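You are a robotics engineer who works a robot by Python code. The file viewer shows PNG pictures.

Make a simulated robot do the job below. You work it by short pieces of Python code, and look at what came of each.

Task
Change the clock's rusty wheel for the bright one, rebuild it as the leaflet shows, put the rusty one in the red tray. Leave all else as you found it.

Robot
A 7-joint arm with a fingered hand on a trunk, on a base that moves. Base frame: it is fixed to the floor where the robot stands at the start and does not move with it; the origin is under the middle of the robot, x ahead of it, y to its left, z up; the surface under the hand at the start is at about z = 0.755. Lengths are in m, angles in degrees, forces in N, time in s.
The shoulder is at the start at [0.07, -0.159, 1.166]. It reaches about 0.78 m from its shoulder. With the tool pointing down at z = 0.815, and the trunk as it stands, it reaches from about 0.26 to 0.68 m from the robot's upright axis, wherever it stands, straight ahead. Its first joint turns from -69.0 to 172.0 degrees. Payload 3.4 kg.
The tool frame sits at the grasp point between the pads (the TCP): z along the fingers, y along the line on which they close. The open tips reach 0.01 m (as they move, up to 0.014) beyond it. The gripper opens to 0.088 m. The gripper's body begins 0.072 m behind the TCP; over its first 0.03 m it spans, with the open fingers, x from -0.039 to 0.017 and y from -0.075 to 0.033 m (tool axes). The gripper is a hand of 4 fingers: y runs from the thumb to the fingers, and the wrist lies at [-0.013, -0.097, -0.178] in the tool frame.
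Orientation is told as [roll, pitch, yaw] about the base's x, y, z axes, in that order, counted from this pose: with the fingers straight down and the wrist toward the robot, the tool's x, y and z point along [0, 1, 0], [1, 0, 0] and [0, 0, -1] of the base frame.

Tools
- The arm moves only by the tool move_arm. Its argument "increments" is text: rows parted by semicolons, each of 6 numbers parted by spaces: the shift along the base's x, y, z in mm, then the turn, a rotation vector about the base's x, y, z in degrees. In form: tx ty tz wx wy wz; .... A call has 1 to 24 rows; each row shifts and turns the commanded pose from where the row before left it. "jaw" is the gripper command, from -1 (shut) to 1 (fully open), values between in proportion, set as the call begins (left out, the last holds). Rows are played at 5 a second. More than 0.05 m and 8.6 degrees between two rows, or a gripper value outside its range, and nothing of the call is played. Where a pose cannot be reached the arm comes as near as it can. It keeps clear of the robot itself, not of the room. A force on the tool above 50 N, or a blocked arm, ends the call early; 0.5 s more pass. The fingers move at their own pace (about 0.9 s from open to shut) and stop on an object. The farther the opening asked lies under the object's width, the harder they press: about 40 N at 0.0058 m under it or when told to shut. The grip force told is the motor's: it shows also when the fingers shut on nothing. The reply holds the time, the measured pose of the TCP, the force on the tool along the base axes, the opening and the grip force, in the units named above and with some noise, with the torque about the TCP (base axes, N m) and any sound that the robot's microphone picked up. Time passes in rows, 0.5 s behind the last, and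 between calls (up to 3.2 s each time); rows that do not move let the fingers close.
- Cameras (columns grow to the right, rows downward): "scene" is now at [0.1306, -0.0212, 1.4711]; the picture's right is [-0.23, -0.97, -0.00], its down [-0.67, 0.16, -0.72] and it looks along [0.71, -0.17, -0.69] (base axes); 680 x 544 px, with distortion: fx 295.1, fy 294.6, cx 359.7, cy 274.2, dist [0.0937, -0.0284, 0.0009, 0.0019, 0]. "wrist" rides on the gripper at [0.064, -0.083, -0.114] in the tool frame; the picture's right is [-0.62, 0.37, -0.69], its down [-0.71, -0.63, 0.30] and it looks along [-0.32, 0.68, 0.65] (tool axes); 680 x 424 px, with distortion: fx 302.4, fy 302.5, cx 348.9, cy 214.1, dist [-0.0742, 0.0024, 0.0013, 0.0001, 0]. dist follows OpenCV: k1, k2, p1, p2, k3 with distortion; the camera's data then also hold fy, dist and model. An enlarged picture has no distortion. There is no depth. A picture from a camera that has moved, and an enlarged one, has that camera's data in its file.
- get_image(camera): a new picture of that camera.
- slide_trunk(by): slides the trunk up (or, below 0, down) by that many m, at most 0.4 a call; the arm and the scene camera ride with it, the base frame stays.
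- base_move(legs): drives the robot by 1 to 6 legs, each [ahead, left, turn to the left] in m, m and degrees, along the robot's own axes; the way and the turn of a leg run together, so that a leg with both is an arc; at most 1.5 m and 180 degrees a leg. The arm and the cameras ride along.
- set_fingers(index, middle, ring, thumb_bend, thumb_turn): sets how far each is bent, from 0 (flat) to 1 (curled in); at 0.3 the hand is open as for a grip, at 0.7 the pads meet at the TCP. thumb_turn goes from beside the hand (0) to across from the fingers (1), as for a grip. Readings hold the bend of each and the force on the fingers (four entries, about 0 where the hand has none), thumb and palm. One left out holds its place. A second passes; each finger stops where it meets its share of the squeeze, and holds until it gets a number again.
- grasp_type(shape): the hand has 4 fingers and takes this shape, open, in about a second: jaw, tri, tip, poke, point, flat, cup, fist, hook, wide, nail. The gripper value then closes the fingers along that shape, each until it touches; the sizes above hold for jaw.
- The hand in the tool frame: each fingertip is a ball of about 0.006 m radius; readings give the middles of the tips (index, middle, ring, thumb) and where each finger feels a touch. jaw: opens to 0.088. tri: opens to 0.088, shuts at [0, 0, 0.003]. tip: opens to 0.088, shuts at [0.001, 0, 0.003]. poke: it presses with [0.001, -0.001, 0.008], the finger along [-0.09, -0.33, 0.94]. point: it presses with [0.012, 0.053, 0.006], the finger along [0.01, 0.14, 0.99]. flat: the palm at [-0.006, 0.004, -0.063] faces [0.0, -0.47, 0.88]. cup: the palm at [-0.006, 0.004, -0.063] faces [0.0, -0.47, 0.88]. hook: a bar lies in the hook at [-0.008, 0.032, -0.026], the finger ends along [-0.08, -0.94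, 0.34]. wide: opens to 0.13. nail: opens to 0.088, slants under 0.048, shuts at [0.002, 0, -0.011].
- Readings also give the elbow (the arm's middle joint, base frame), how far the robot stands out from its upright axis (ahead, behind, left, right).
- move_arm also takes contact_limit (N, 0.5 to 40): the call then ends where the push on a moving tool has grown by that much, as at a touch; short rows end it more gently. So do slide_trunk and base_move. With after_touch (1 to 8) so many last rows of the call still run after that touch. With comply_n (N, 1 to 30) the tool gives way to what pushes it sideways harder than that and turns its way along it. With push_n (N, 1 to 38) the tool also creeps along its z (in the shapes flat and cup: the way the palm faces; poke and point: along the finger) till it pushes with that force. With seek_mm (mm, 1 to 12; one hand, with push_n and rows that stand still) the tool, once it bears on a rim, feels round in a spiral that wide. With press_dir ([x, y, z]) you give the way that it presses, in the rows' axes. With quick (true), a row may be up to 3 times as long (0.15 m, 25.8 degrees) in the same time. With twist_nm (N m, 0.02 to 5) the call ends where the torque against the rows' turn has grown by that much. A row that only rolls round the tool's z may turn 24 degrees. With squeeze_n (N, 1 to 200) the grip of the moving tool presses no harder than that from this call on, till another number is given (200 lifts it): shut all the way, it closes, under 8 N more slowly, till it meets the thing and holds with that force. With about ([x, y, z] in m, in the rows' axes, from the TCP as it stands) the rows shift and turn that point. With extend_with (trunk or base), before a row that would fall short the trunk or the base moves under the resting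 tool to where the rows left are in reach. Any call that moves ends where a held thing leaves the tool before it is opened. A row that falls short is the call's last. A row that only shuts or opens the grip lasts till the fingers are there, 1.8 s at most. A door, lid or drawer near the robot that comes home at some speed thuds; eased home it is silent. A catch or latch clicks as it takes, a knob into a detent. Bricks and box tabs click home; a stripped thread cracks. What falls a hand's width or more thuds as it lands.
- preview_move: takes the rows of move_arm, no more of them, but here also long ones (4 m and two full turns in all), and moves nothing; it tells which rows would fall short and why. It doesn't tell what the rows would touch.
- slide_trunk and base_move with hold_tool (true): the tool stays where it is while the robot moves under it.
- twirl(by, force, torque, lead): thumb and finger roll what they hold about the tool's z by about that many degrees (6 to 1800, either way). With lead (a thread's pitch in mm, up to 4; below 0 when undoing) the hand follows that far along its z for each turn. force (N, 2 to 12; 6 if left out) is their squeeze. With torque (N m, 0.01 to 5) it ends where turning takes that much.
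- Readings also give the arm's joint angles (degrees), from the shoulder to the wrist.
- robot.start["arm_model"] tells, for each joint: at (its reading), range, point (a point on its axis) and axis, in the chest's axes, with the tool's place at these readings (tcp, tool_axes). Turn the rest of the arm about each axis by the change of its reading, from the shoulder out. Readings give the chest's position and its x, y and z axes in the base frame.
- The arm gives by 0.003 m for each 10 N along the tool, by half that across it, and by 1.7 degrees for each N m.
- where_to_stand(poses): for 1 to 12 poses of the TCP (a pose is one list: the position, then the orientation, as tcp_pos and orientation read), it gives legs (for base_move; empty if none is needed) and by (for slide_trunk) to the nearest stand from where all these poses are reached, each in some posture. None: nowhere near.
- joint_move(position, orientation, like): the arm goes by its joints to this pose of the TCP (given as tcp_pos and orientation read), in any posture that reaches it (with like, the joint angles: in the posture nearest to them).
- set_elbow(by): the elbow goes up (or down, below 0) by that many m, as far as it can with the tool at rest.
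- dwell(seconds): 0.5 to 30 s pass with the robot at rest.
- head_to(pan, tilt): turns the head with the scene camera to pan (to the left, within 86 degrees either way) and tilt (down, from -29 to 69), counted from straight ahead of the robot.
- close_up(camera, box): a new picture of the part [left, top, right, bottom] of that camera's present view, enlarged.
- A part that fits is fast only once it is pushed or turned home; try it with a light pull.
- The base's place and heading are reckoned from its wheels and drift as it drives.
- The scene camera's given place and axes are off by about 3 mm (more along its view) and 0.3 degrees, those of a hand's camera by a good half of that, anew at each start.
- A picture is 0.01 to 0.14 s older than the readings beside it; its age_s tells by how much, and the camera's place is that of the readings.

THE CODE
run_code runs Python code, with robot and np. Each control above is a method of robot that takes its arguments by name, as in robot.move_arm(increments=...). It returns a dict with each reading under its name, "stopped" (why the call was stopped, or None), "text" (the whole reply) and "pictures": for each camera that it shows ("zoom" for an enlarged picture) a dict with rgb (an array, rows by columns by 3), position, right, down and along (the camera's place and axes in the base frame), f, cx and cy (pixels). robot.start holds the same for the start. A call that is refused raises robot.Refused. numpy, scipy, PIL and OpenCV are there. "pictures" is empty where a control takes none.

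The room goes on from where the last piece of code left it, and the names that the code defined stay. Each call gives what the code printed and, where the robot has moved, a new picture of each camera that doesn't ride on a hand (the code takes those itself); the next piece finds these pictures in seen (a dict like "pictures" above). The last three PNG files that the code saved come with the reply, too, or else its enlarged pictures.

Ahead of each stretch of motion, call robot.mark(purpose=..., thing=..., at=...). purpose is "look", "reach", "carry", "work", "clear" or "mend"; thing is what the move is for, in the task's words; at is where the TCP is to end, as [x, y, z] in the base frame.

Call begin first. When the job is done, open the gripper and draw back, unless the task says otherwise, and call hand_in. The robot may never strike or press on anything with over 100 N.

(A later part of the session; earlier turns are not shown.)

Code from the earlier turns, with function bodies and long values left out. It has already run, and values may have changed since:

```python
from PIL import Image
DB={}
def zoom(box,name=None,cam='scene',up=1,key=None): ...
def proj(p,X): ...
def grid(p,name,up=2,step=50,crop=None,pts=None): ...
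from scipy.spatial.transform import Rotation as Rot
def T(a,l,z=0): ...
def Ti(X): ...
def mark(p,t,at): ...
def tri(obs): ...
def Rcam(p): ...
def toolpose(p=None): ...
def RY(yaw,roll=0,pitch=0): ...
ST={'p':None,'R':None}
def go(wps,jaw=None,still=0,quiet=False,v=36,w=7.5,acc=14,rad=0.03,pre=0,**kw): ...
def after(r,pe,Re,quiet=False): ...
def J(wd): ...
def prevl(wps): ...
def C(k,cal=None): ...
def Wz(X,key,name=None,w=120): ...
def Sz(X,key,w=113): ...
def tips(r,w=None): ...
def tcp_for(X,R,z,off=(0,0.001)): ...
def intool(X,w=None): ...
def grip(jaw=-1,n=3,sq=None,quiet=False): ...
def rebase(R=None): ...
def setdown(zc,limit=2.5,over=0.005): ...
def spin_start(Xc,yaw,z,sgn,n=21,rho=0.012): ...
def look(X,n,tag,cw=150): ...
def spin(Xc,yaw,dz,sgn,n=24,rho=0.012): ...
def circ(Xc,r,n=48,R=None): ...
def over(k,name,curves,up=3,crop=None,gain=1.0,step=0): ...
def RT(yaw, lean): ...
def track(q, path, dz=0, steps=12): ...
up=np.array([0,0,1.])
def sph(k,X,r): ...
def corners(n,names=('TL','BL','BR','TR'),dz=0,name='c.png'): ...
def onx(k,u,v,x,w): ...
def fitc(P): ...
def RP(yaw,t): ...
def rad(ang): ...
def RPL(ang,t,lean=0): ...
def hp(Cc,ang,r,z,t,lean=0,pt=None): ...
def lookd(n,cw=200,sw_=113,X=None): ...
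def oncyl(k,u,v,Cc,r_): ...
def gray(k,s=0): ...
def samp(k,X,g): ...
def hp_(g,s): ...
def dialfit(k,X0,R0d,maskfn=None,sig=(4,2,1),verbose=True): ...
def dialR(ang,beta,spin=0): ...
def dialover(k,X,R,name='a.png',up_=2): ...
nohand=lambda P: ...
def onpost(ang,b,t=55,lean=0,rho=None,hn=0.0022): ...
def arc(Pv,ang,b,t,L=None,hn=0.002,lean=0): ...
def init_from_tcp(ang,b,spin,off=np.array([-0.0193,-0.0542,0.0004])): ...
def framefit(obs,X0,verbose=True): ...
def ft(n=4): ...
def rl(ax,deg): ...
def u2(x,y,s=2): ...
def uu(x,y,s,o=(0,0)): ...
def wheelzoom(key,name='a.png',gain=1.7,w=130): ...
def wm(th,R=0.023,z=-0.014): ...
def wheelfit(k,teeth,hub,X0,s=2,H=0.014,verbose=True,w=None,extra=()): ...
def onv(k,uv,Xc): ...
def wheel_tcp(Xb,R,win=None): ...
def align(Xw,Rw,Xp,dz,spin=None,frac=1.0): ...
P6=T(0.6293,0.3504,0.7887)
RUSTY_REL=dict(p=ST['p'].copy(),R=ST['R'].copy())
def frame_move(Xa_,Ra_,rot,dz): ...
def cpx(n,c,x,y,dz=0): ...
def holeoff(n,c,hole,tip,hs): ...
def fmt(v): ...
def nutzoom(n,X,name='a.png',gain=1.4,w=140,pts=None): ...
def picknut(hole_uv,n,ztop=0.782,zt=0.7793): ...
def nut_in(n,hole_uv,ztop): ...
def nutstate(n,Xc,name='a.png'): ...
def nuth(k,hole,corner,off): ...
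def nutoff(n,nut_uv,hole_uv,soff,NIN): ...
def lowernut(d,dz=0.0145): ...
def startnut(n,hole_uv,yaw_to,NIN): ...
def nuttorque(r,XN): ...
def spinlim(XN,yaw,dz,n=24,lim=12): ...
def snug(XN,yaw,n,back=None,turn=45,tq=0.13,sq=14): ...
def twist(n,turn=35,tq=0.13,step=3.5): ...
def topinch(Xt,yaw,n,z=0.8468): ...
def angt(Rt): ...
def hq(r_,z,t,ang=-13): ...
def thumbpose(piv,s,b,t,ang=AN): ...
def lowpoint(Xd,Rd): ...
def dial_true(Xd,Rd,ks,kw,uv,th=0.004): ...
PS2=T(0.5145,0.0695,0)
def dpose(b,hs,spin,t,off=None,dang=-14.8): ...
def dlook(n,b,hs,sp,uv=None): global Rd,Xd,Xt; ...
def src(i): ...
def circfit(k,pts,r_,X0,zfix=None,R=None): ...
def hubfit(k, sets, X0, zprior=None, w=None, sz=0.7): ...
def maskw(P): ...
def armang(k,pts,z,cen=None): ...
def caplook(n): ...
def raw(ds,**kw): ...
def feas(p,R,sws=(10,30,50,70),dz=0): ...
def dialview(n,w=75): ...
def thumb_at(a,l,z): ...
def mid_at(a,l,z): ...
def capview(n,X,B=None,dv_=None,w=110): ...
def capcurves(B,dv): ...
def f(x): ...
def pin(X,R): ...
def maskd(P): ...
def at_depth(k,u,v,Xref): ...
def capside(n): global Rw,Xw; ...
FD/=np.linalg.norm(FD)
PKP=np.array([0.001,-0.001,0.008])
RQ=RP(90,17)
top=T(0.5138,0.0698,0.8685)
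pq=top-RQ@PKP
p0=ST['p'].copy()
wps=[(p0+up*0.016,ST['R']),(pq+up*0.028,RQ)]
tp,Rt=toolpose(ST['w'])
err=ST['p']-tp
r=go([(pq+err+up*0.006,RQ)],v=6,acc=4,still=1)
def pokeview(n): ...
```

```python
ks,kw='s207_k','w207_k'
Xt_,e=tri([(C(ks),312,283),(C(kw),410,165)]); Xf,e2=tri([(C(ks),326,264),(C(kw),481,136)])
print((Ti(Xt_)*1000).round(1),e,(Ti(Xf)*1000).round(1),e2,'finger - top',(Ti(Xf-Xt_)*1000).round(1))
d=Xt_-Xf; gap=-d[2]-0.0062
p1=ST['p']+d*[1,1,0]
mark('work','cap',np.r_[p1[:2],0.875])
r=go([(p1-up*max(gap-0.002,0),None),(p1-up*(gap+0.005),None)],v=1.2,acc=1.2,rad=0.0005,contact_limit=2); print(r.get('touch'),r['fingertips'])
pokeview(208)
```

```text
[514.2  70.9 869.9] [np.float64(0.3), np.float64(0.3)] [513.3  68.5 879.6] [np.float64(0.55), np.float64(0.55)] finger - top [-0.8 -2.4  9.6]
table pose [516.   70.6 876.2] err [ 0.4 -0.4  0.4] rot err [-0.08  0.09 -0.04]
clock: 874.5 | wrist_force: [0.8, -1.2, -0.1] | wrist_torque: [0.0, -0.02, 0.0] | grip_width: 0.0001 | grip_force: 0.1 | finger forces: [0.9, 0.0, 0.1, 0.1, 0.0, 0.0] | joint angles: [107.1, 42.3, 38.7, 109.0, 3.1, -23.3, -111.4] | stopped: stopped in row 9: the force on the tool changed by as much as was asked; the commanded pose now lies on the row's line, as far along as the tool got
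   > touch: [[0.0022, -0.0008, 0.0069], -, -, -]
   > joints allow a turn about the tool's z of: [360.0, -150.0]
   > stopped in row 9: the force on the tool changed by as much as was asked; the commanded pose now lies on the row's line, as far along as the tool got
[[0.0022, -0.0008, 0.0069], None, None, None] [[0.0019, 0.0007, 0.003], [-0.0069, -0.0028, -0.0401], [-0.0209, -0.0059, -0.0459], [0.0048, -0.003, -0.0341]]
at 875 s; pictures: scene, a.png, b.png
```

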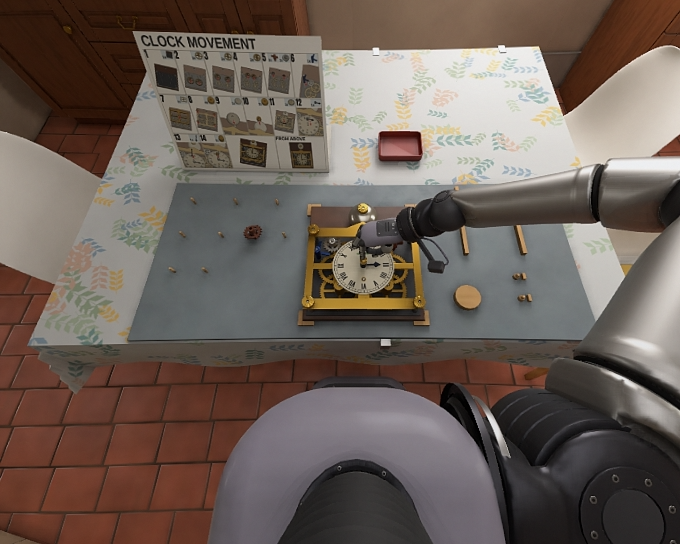

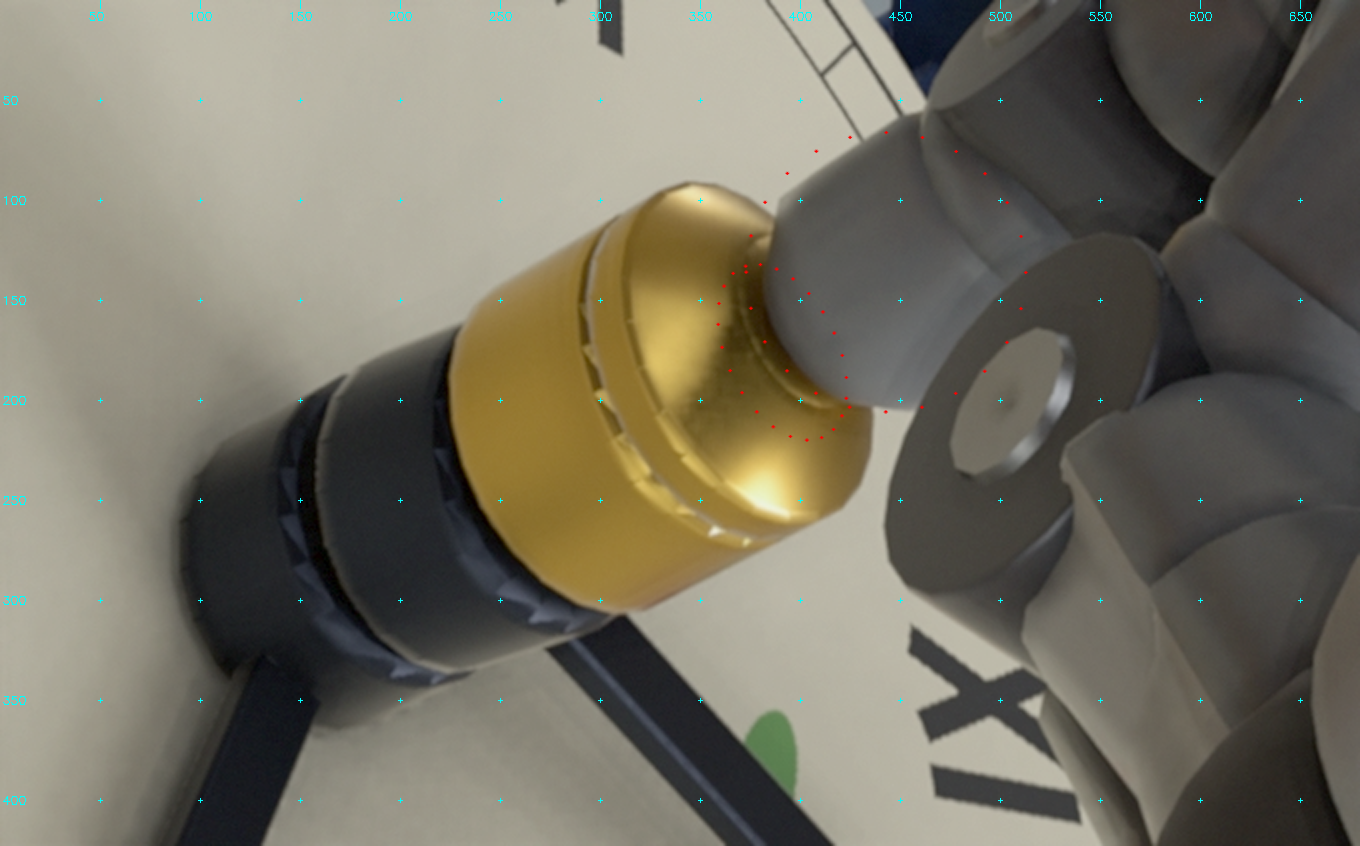

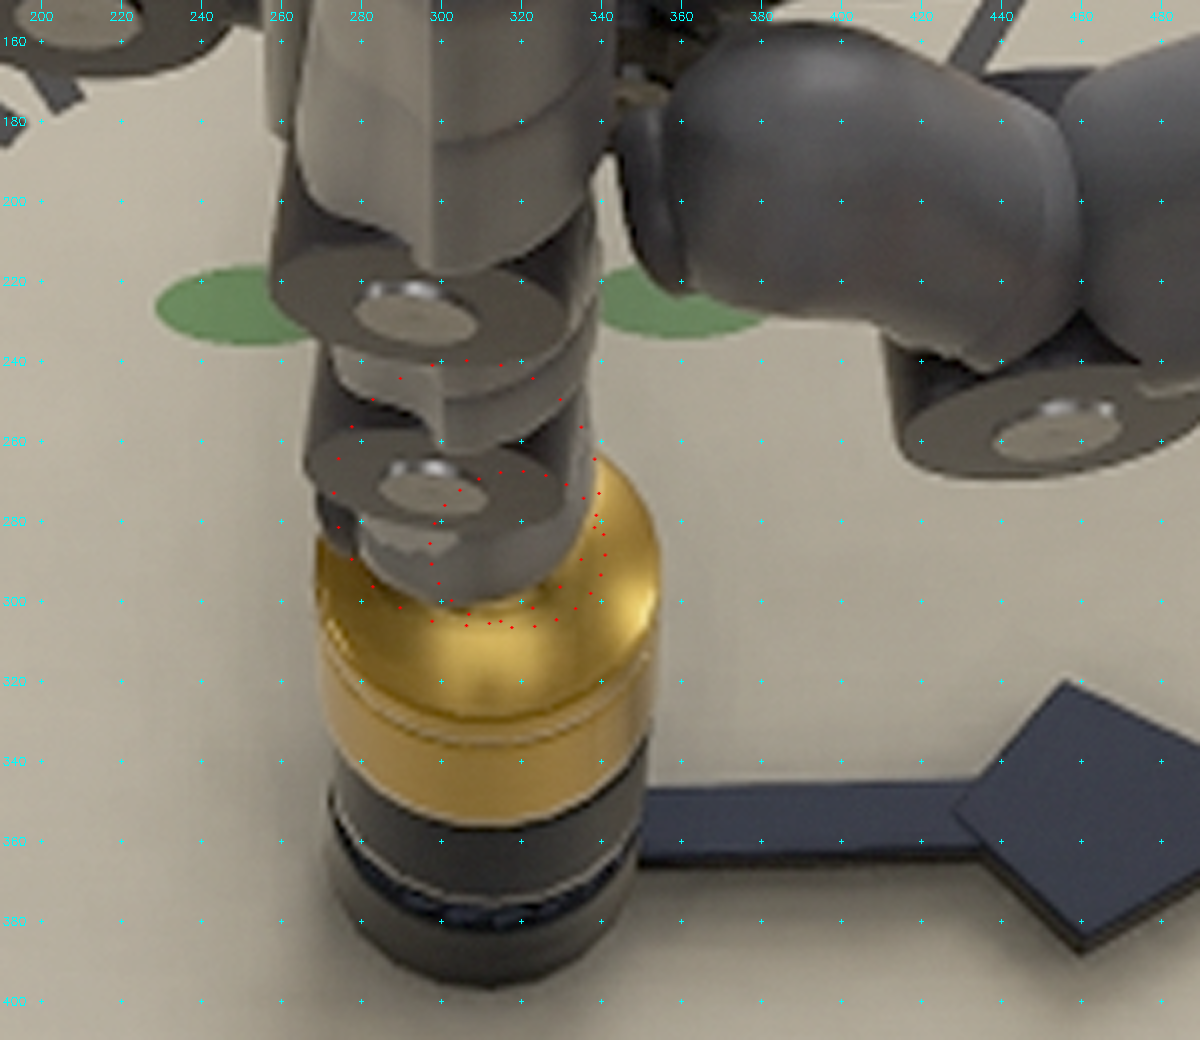

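```python
PRS=ST['p'].copy()
r=go([(PRS+T(0,-0.0007,-0.008),None)],v=0.9,acc=0.9,still=2,contact_limit=9); print(r['text'])
pokeview(209)
```

```text
table pose [516.7  71.2 874.7] err [0.7 1.3 6.5] rot err [ 0.36 -0.31  0.15]
clock: 877.4 | wrist_force: [-0.5, 1.8, 3.5] | wrist_torque: [0.0, -0.03, 0.0] | grip_width: 0.0001 | grip_force: 0.0 | finger forces: [4.0, 0.0, 0.0, 0.0, 0.1, 0.1] | joint angles: [106.1, 42.6, 39.3, 108.5, 3.0, -23.5, -112.0] | stopped: stopped in row 12: the force on the tool changed by as much as was asked; the commanded pose now lies on the row's line, as far along as the tool got
   > mean force: [0.41, 1.39, 10.61]
   > touch: [[0.0025, -0.0013, 0.0065], -, -, -]
   > joints allow a turn about the tool's z of: [360.0, -150.0]
   > heard: snap
   > stopped in row 12: the force on the tool changed by as much as was asked; the commanded pose now lies on the row's line, as far along as the tool got
clock: 877.4
tcp_pos: [0.5213, -0.026, 0.8747]
orientation: [0.0, -17.3, 79.3]
wrist_force: [-0.5, 1.8, 3.5]
mean force: [0.41, 1.39, 10.61]
wrist_torque: [0.0, -0.03, 0.0]
grip_width: 0.0001
grip_force: 0.0
shape: poke
bend: [0.71, 0.93, 0.95, 1.0, 1.0]
finger forces: [4.0, 0.0, 0.0, 0.0, 0.1, 0.1]
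fingertips: [[0.0014, -0.0002, 0.0022], [-0.0069, -0.0028, -0.0401], [-0.0209, -0.0059, -0.0459], [0.0048, -0.003, -0.0341]]
touch: [[0.0025, -0.0013, 0.0065], -, -, -]
joint angles: [106.1, 42.6, 39.3, 108.5, 3.0, -23.5, -112.0]
elbow: [0.3387, -0.322, 1.2079]
joints allow a turn about the tool's z of: [360.0, -150.0]
trunk travel left (down, up): [-0.791, 0.049]
robot x, y, heading: [0.126, 0.0624, -11.0]
stands out: [0.47, 0.252, 0.257, 0.413]
chest position: [0.1245, 0.0614, 1.1682]
chest axes: [[0.982, -0.1887, -0.0002], [0.1887, 0.982, 0.001], [0.0, -0.001, 1.0]]
head pan, tilt: [0.0, 66.0]
heard: snap
stopped in row 12: the force on the tool changed by as much as was asked; the commanded pose now lies on the row's line, as far along as the tool got
at 877 s; pictures: scene, a.png, b.png
```

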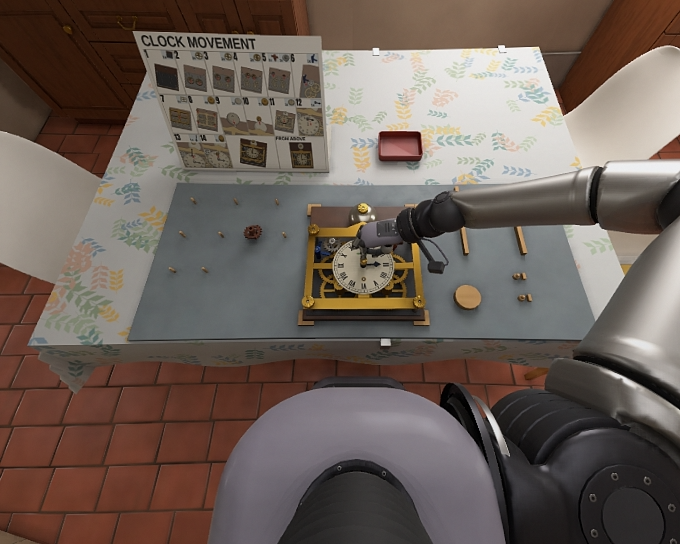

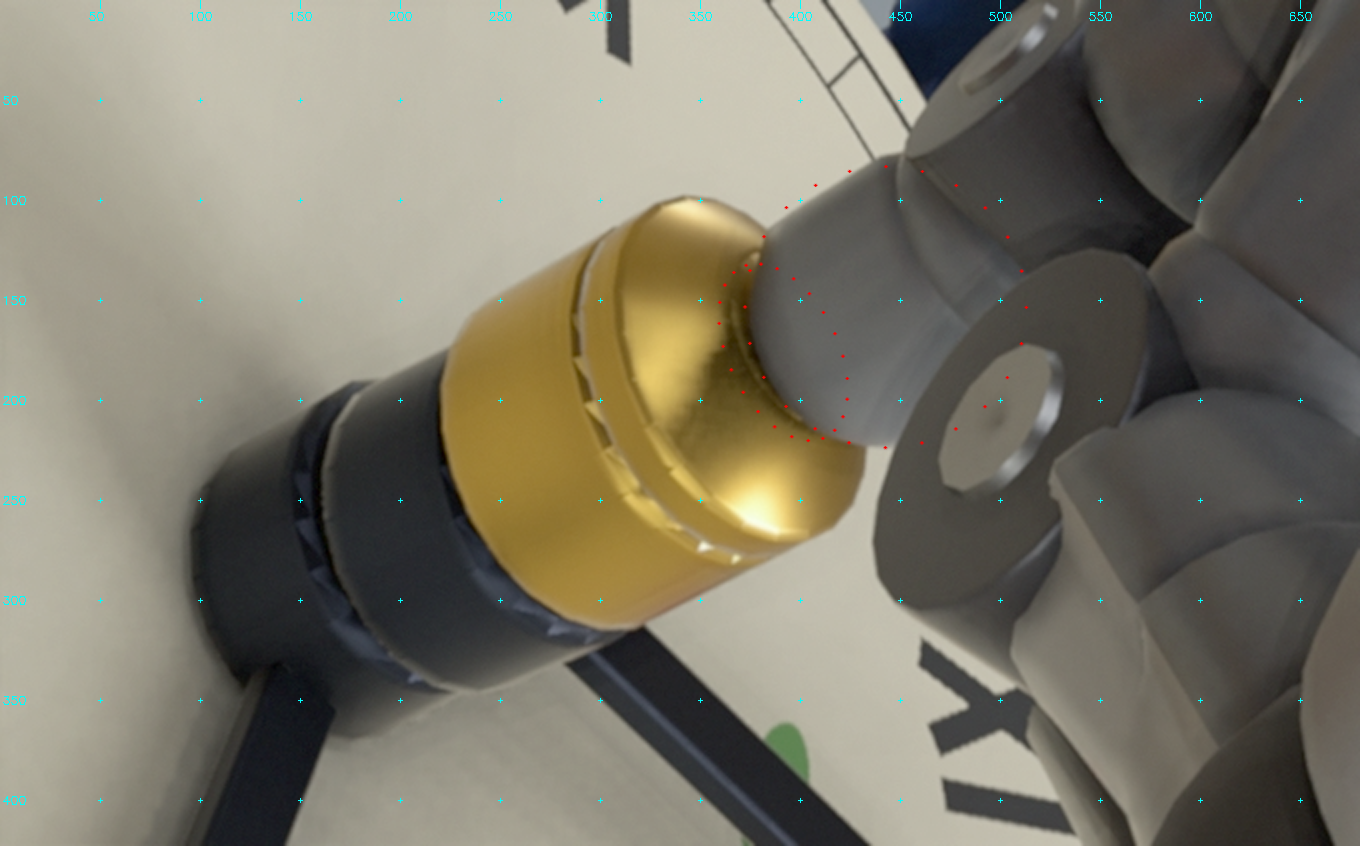

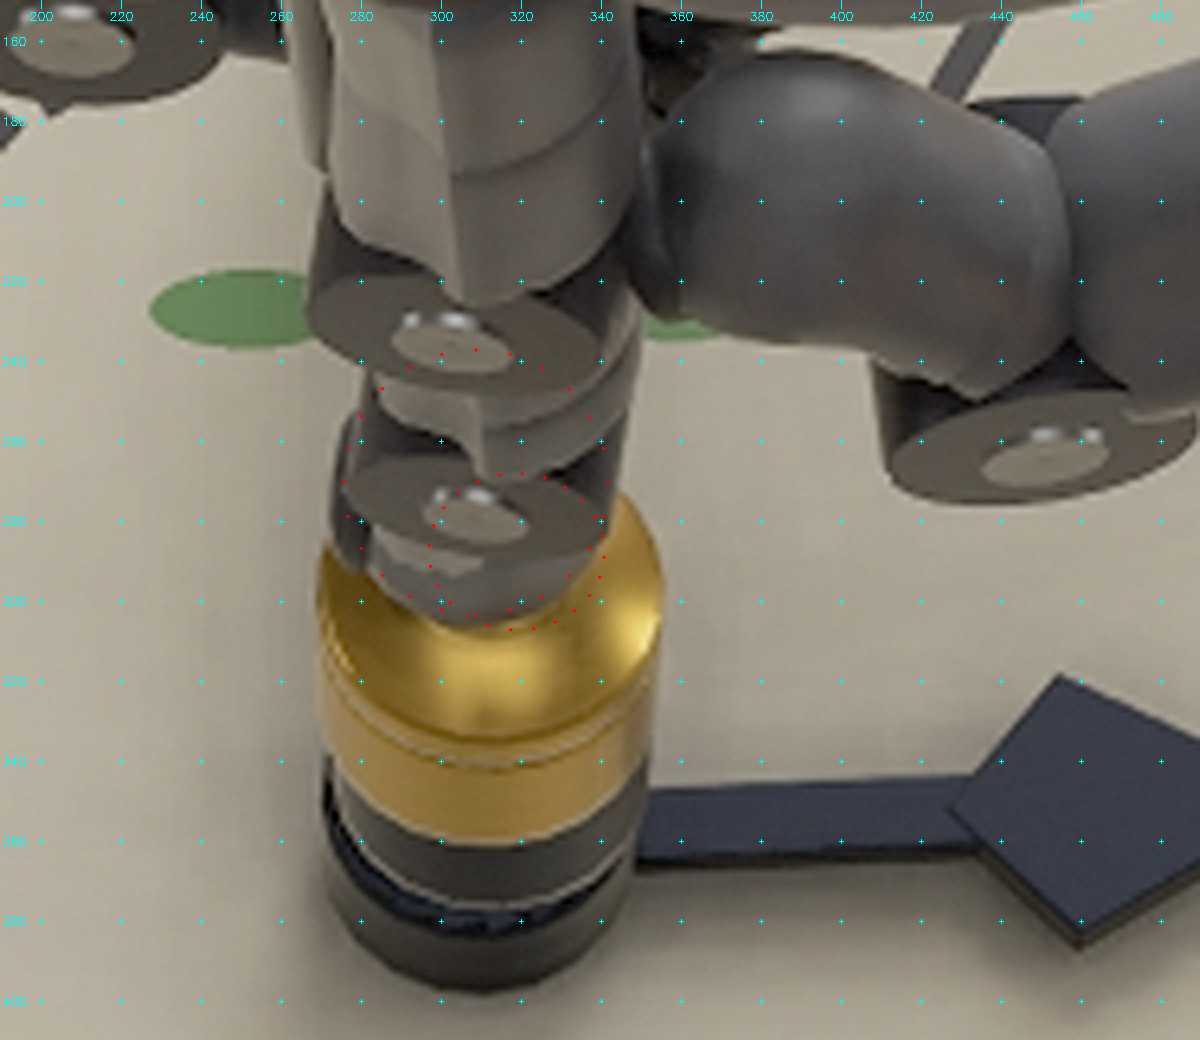

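```python
RC=RY(90); pc=tcp_for(T(0.5145,0.0700,0),RC,0.8628,off=(0.0004,0.0010))
mark('reach','cap',pc)
p0=ST['p'].copy()
r=go([(p0+up*0.008,None),(pc+up*0.026,RC)],v=8,w=6,acc=4,rad=0.004,quiet=True); print(r['text'].count('heard'))
r=robot.grasp_type(shape='tri'); after(r,ST['p'],ST['R']); print(r['fingertips'])
dialview(210)
Sz(PS2+T(0.004,0,0.866),'s210_k',w=57); over('s210_k','c.png',[circ(top,0.004,4)],up=5,gain=1.5,step=20,crop=(240,220,420,420))
```

```text
0
table pose [515.4  68.5 886.2] err [ 0.5 -0.5 -2.6] rot err [-0.07  0.11  0.06]
clock: 880.0 | wrist_force: [-0.6, 0.4, -0.8] | wrist_torque: [0.01, 0.01, -0.01] | grip_width: 0.0807 | grip_force: 0.1 | finger forces: [0.0, 0.0, 0.1, 0.0, 0.0, 0.0] | joint angles: [122.8, 24.6, 27.4, 112.3, 2.8, -17.9, -96.2] | stopped: None
[[0.0057, 0.0455, 0.0041], [-0.0086, 0.0452, 0.0035], [-0.0209, -0.0059, -0.0459], [0.0, -0.0475, 0.0015]]
at 880 s; pictures: scene, b.png, a.png, c.png
```

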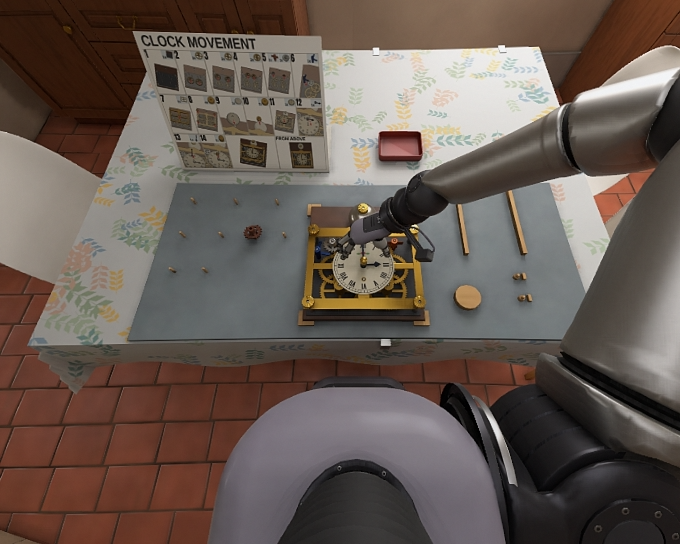

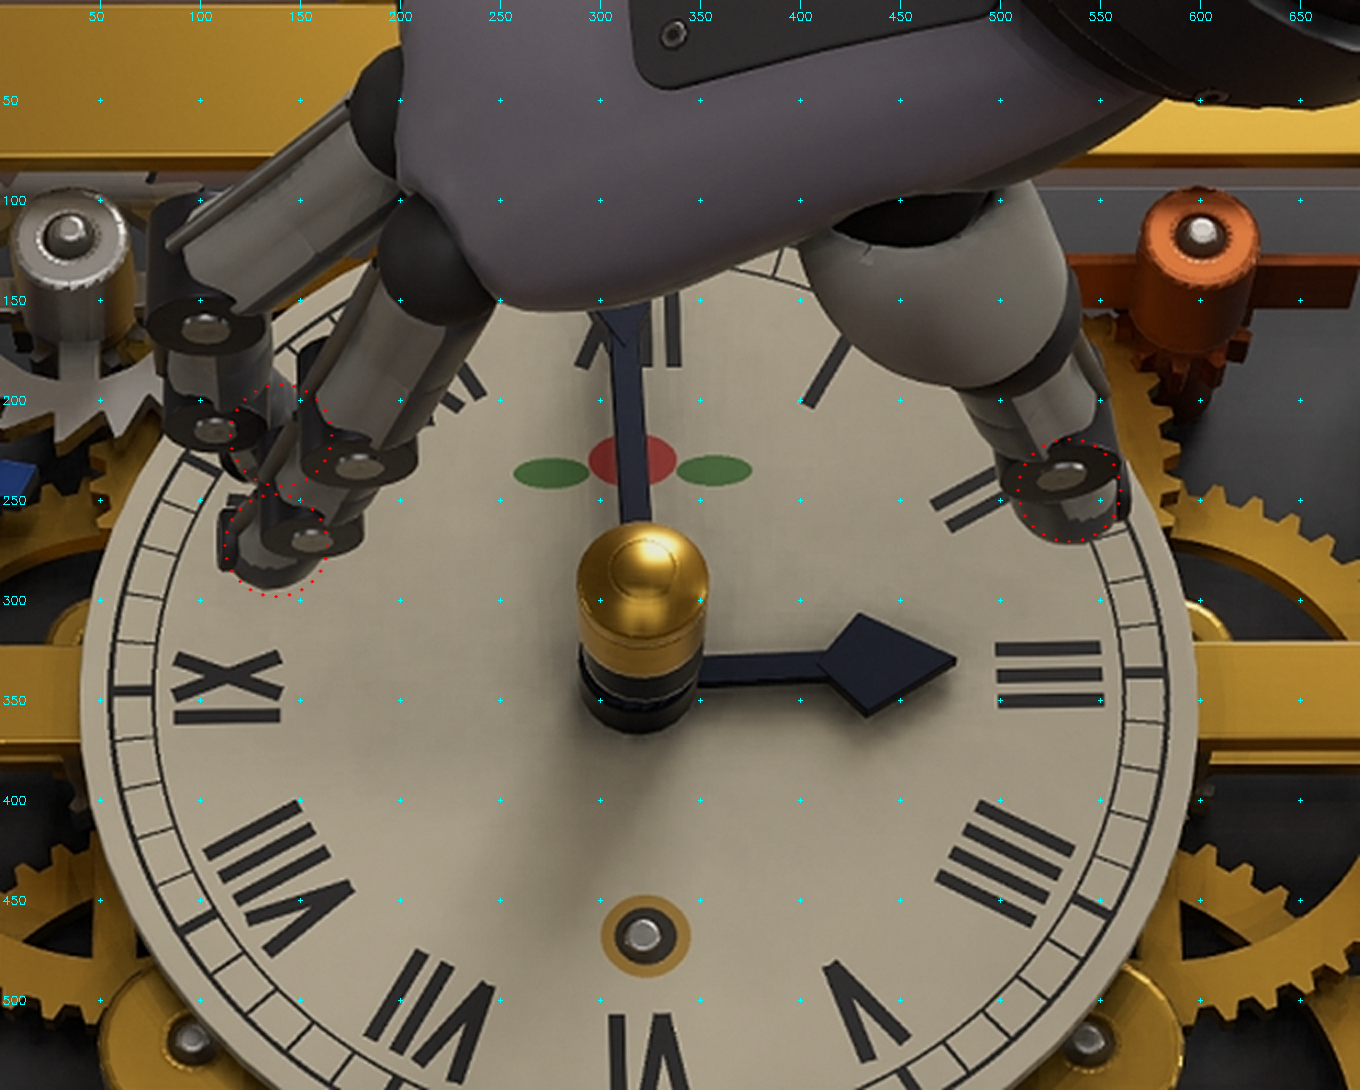

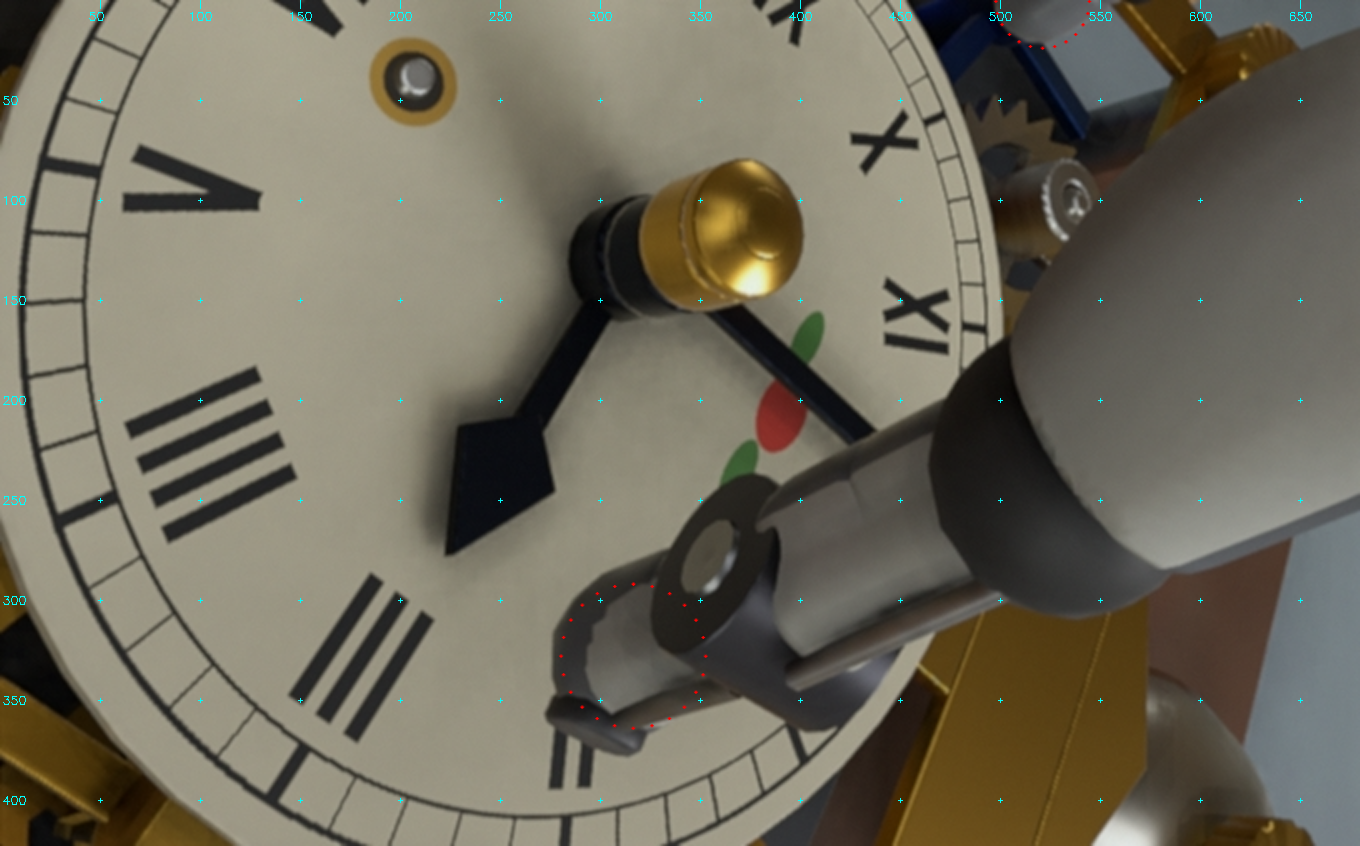

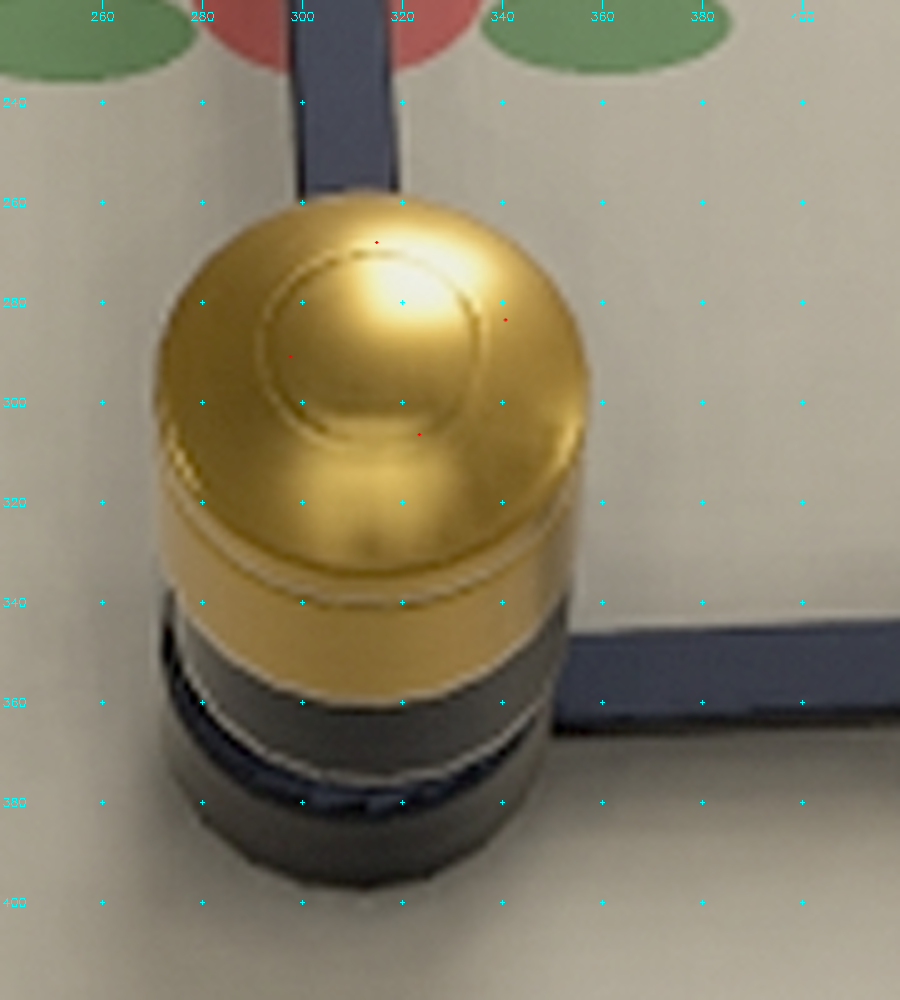

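```python
Xt_,e=tri([(C('s210_k'),314,289.3),(C('w210_c'),385,118)]); print((Ti(Xt_)*1000).round(1),e,intool(Xt_))
tp,Rt=toolpose(ST['w']); err=ST['p']-tp
pc=tcp_for(Xt_,RC,0.8625,off=(0.0003,0.0006))+err
r=go([(pc+up*0.012,RC),(pc,RC)],v=6,acc=3,rad=0.003,jaw=J(0.024),squeeze_n=4,still=1,quiet=True)
nutzoom(211,PS2+up*0.862,w=100,name='b.png',pts=tips(r),gain=1.5); print(Ti(toolpose(ST['w'])[0])*1000)
Sz(PS2+T(0.004,0,0.866),'s211_k',w=57); over('s211_k','c.png',[tips(r)],up=3,gain=1.5,step=20,crop=(140,150,540,420))
```

```text
[515.1  70.7 866.3] [np.float64(0.55), np.float64(0.55)] [ 0.29  2.21 19.85]
[513.97121088  70.63900896 863.17881683]
at 882 s; pictures: scene, b.png, c.png
```

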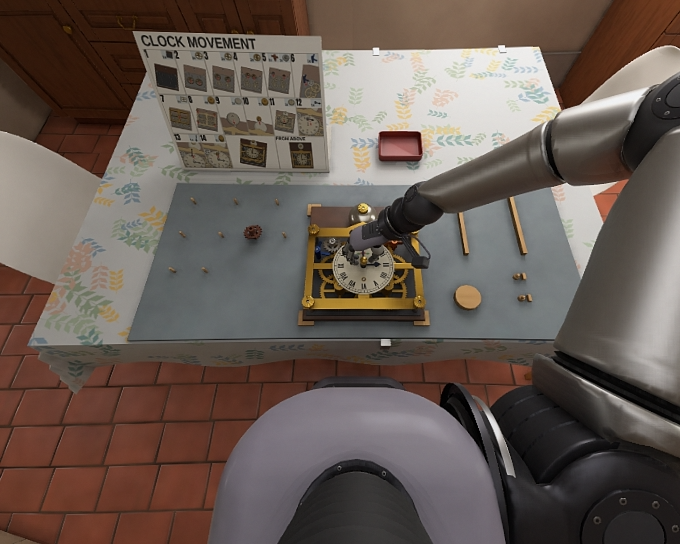

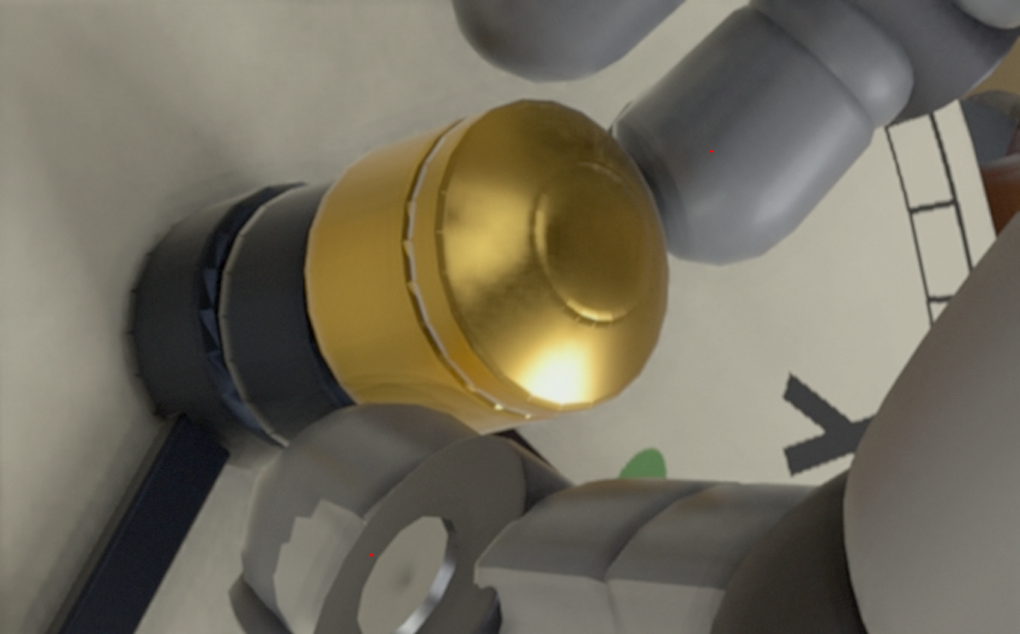

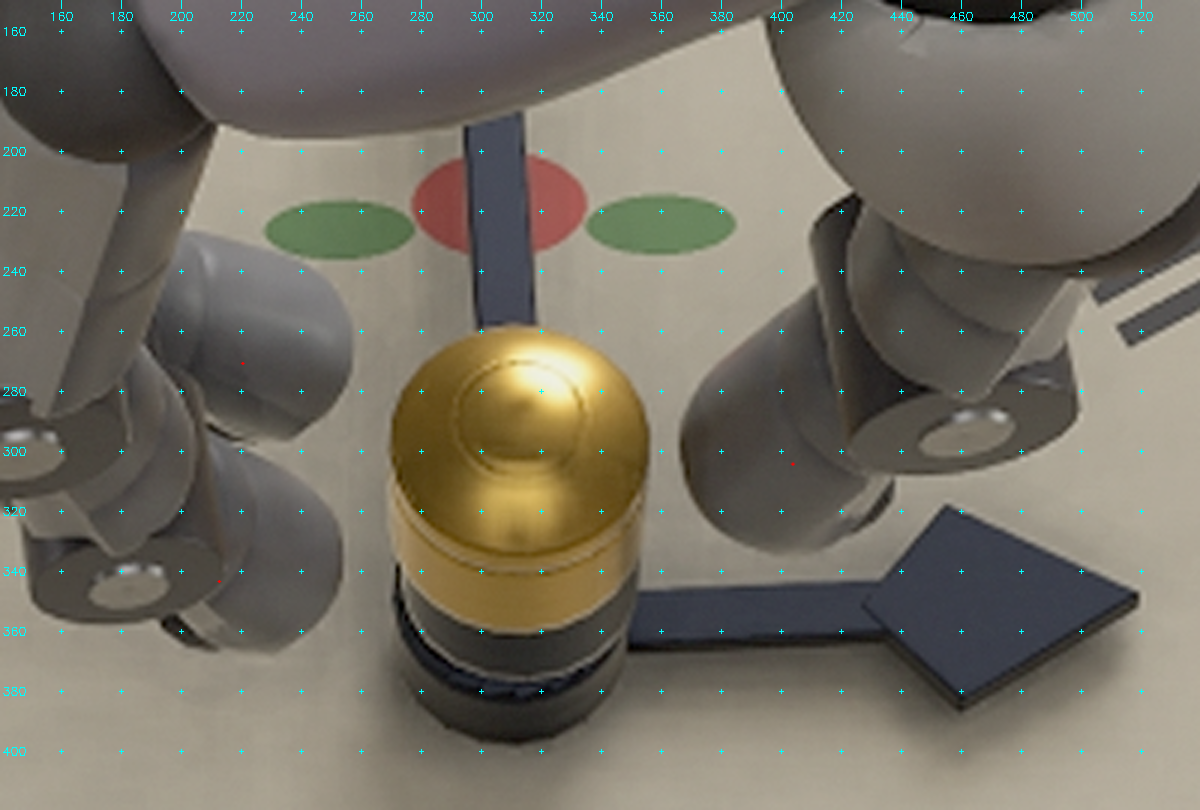

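```python
mark('work','cap',ST['p']+up*0.002)
r=go([(ST['p']+T(-0.0013,-0.0004,-0.0004),None)],v=1.5,acc=1.5,jaw=-1,squeeze_n=4,still=3); print(r.get('touch'),r.get('mean force'))
F0=np.array(r['mean force']); pgp=ST['p'].copy()
r=go([(pgp+up*0.0024,None)],v=0.8,acc=0.8,still=3); print(r.get('touch'),'pull',np.array(r['mean force'])-F0, 'heard' in r['text'])
Sz(PS2+T(0.004,0,0.866),'s212_k',w=57); over('s212_k','c.png',[tips(r)],up=3,gain=1.5,step=20,crop=(140,150,540,420))
nutzoom(212,PS2+up*0.862,w=100,name='b.png',pts=tips(r),gain=1.5)
```

```text
table pose [513.4  70.3 863.5] err [-0.1  0.1 -1.2] rot err [-0.05  0.08  0.19]
clock: 884.8 | wrist_force: [2.0, 0.8, 1.4] | wrist_torque: [-0.01, 0.02, 0.04] | grip_width: 0.0058 | grip_force: 4.3 | finger forces: [3.5, 2.8, 0.0, 0.0, 4.7, 0.0] | joint angles: [118.1, 24.7, 28.2, 110.9, 1.8, -15.6, -97.7] | stopped: None
   > mean force: [0.7, 0.85, 0.14]
   > touch: [[0.0051, 0.0061, 0.0042], [-0.0062, 0.0048, 0.0043], -, [-0.0001, -0.0059, 0.0028]]
   > joints allow a turn about the tool's z of: [360.0, -160.0]
[[0.0051, 0.0061, 0.0042], [-0.0062, 0.0048, 0.0043], None, [-0.0001, -0.0059, 0.0028]] [0.7, 0.85, 0.14]
table pose [513.1  70.3 864.4] err [-0.5  0.2 -2.8] rot err [-0.08  0.11  0.01]
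clock: 886.3 | wrist_force: [2.7, 2.2, -1.8] | wrist_torque: [0.03, 0.01, -0.03] | grip_width: 0.0058 | grip_force: 3.8 | finger forces: [4.2, 2.8, 0.0, 0.1, 4.1, 0.0] | joint angles: [118.3, 24.7, 28.1, 110.9, 1.7, -15.7, -97.6] | stopped: None
   > mean force: [2.35, 2.18, -2.99]
   > touch: [[0.0055, 0.0066, 0.003], [-0.0059, 0.006, 0.0043], -, [-0.0001, -0.0077, 0.0028]]
   > joints allow a turn about the tool's z of: [360.0, -160.0]
[[0.0055, 0.0066, 0.003], [-0.0059, 0.006, 0.0043], None, [-0.0001, -0.0077, 0.0028]] pull [ 1.65  1.33 -3.13] False
at 886 s; pictures: scene, c.png, b.png
```

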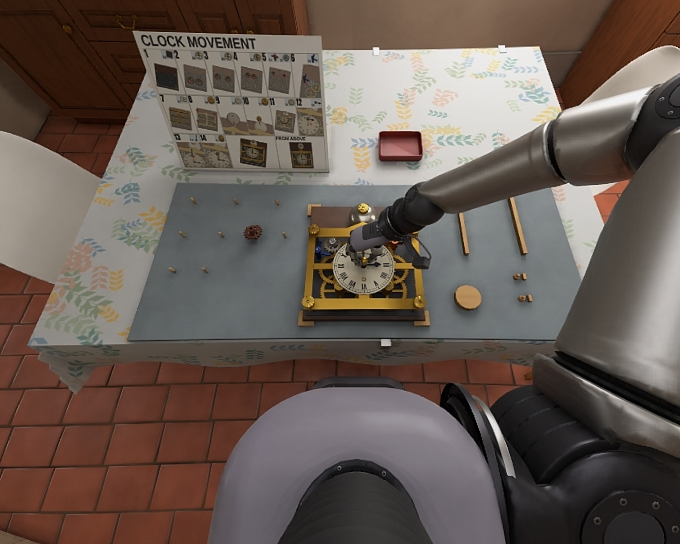

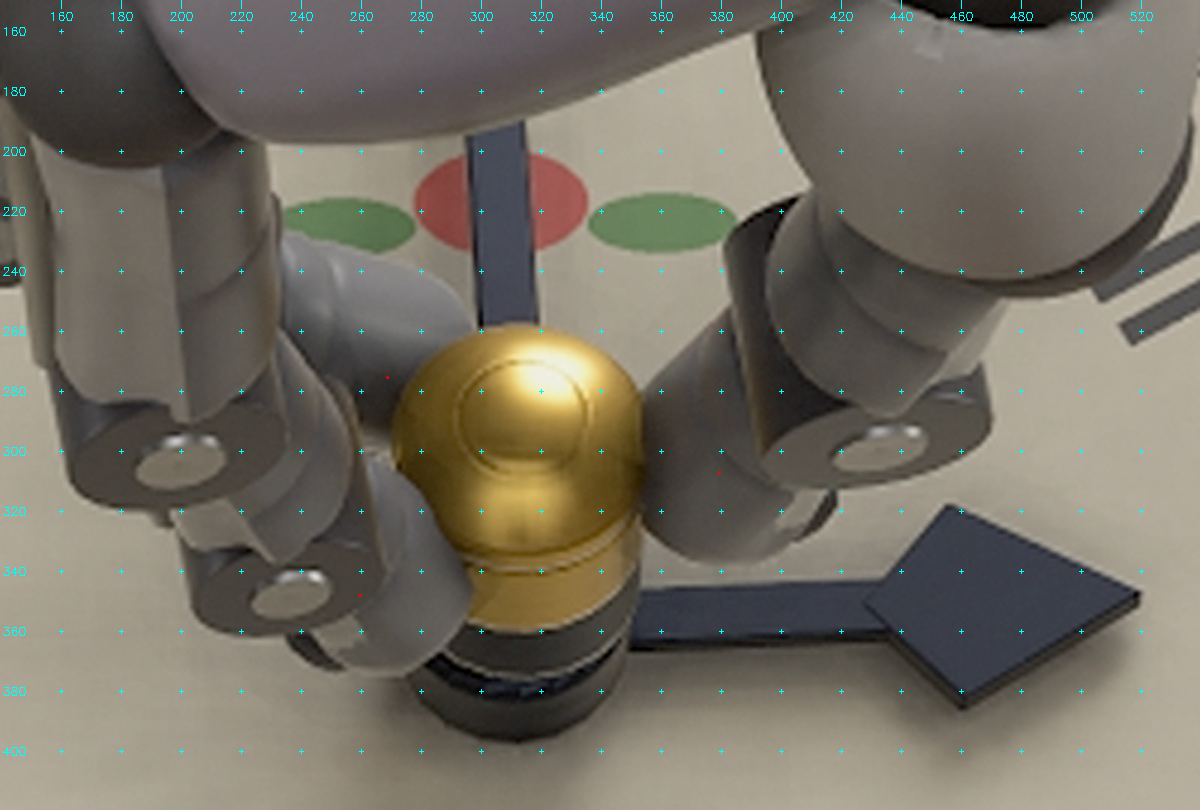

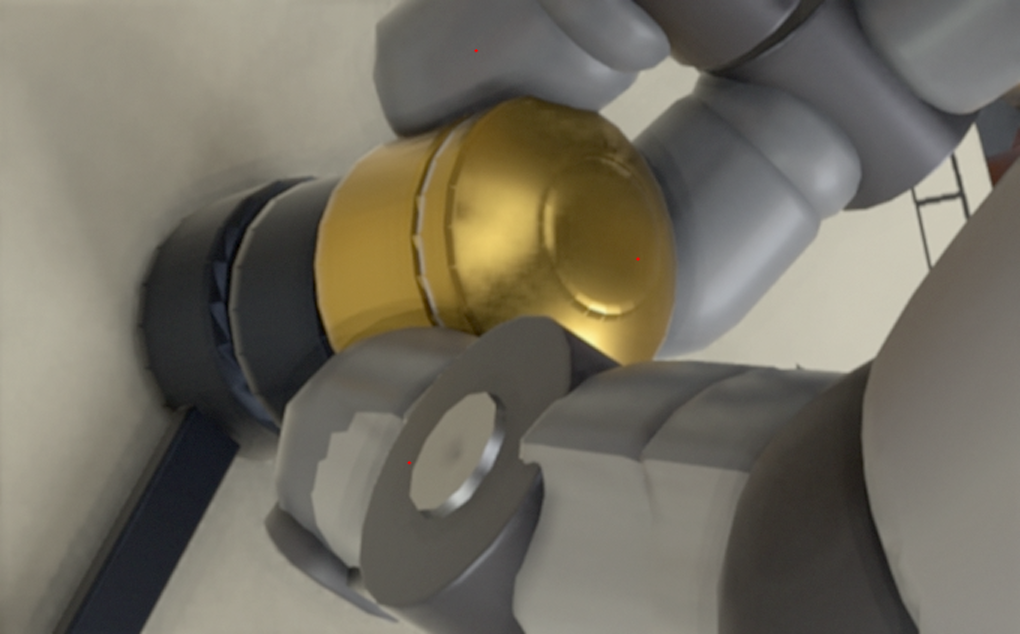

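```python
import inspect
r=robot.get_image(camera='scene'); DB['s213']=r['pictures']['scene']
Image.fromarray(DB['s213']['rgb']).resize((1360,1088),Image.LANCZOS).save('a.png')
print([k for k in DB if 'tray' in k])
```

```text
['s0_tray', 's2_tray']
at 886 s; pictures: a.png
```

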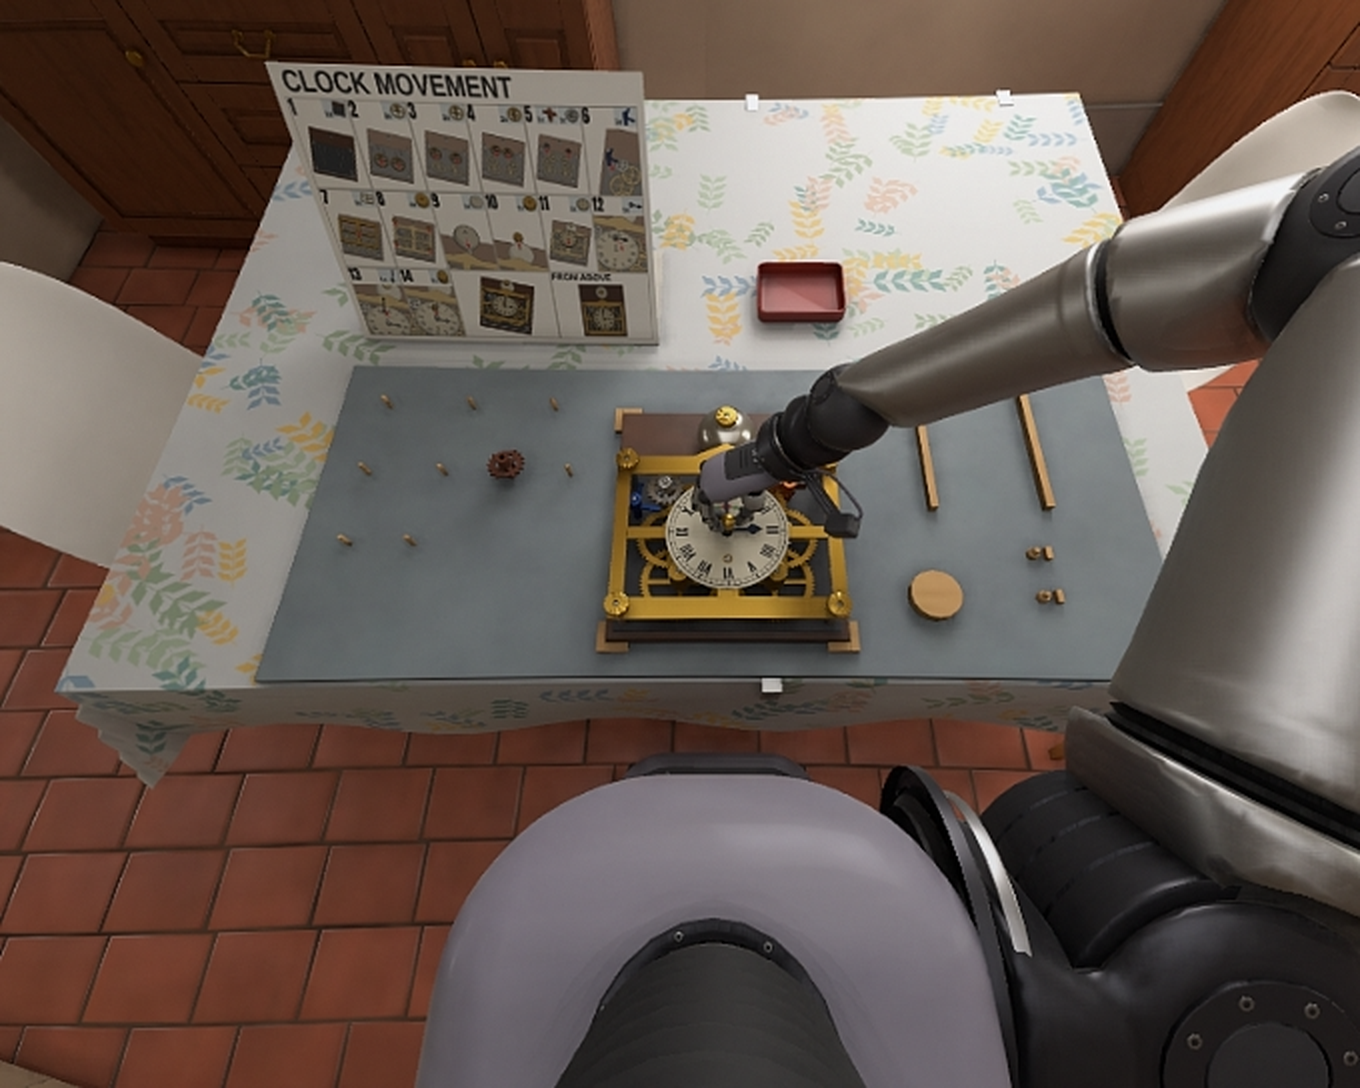

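```python
Sz(P6+[0,0,0.01],'s213_r',w=113); grid(DB['s213_r'],'a.png',up=2,step=50,pts=proj(C('s213_r'),np.vstack([circ(np.r_[P6[:2],0.810],0.008,24),circ(np.r_[P6[:2],0.796],0.023,36)])))
zoom([344,100,457,190],key='s213_tray'); grid(DB['s213_tray'],'b.png',up=2,step=50)
pr=RUSTY_REL['p']; Rr=RUSTY_REL['R']
print(Ti(pr)*1000, Rot.from_matrix(Rr@RY(55).T).as_rotvec(degrees=True))
p1=pgp+[0,0,0.045]
path=[(p1,RY(90)),(np.r_[pr[:2],0.90],RY(55)),(pr+[0,0,0.03],RY(55)),(pr,RY(55))]
print(prevl(path))
q=np.array(ST['last']['joint angles'])
print(track(q,path))
print(robot.start['arm_model'])
```

```text
[628.30925722 353.85024561 806.10957911] [ 1.53455903  1.98808997 -0.00610436]
every row is in reach
[(array([127.,  25.,  27., 115.,   3., -19., -94.]), np.float64(0.0), 37), (array([102., -22.,  46.,  54., -54., -24.,  10.]), np.float64(0.0), 41), (array([ 88., -22.,  50.,  45., -69., -25.,  12.]), np.float64(0.0), 53), (array([ 79., -22.,  57.,  39., -79., -27.,   9.]), np.float64(0.0), 65)]
{'at': [150.67, 18.24, -54.49, 130.24, -79.93, 43.05, 34.53], 'range': [[-66.0, 170.0], [-23.0, 147.0], [-147.0, 147.0], [2.0, 144.0], [-164.0, 164.0], [-115.0, 115.0], [-172.0, 172.0]], 'point': [[0.0698, -0.0904, 0.0004], [0.0698, -0.1571, 0.0005], [0.1088, -0.1832, 0.07], [0.2108, -0.2664, 0.2178], [0.2271, -0.3239, 0.1404], [0.2253, -0.4013, -0.0426], [0.2584, -0.4014, -0.0865]], 'axis': [[0.0, -1.0, 0.0015], [0.8719, -0.0007, -0.4896], [0.465, -0.3118, 0.8286], [0.7988, 0.5512, -0.2409], [-0.0091, -0.3894, -0.921], [0.4526, -0.8229, 0.3434], [0.6021, -0.002, -0.7984]], 'slides': [False, False, False, False, False, False, False], 'tcp': [0.3223, -0.3891, -0.2204], 'tool_axes': [[0.0, 1.0, -0.0026], [1.0, 0.0, 0.0004], [0.0004, -0.0026, -1.0]]}
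at 886 s; pictures: scene, a.png, b.png
```

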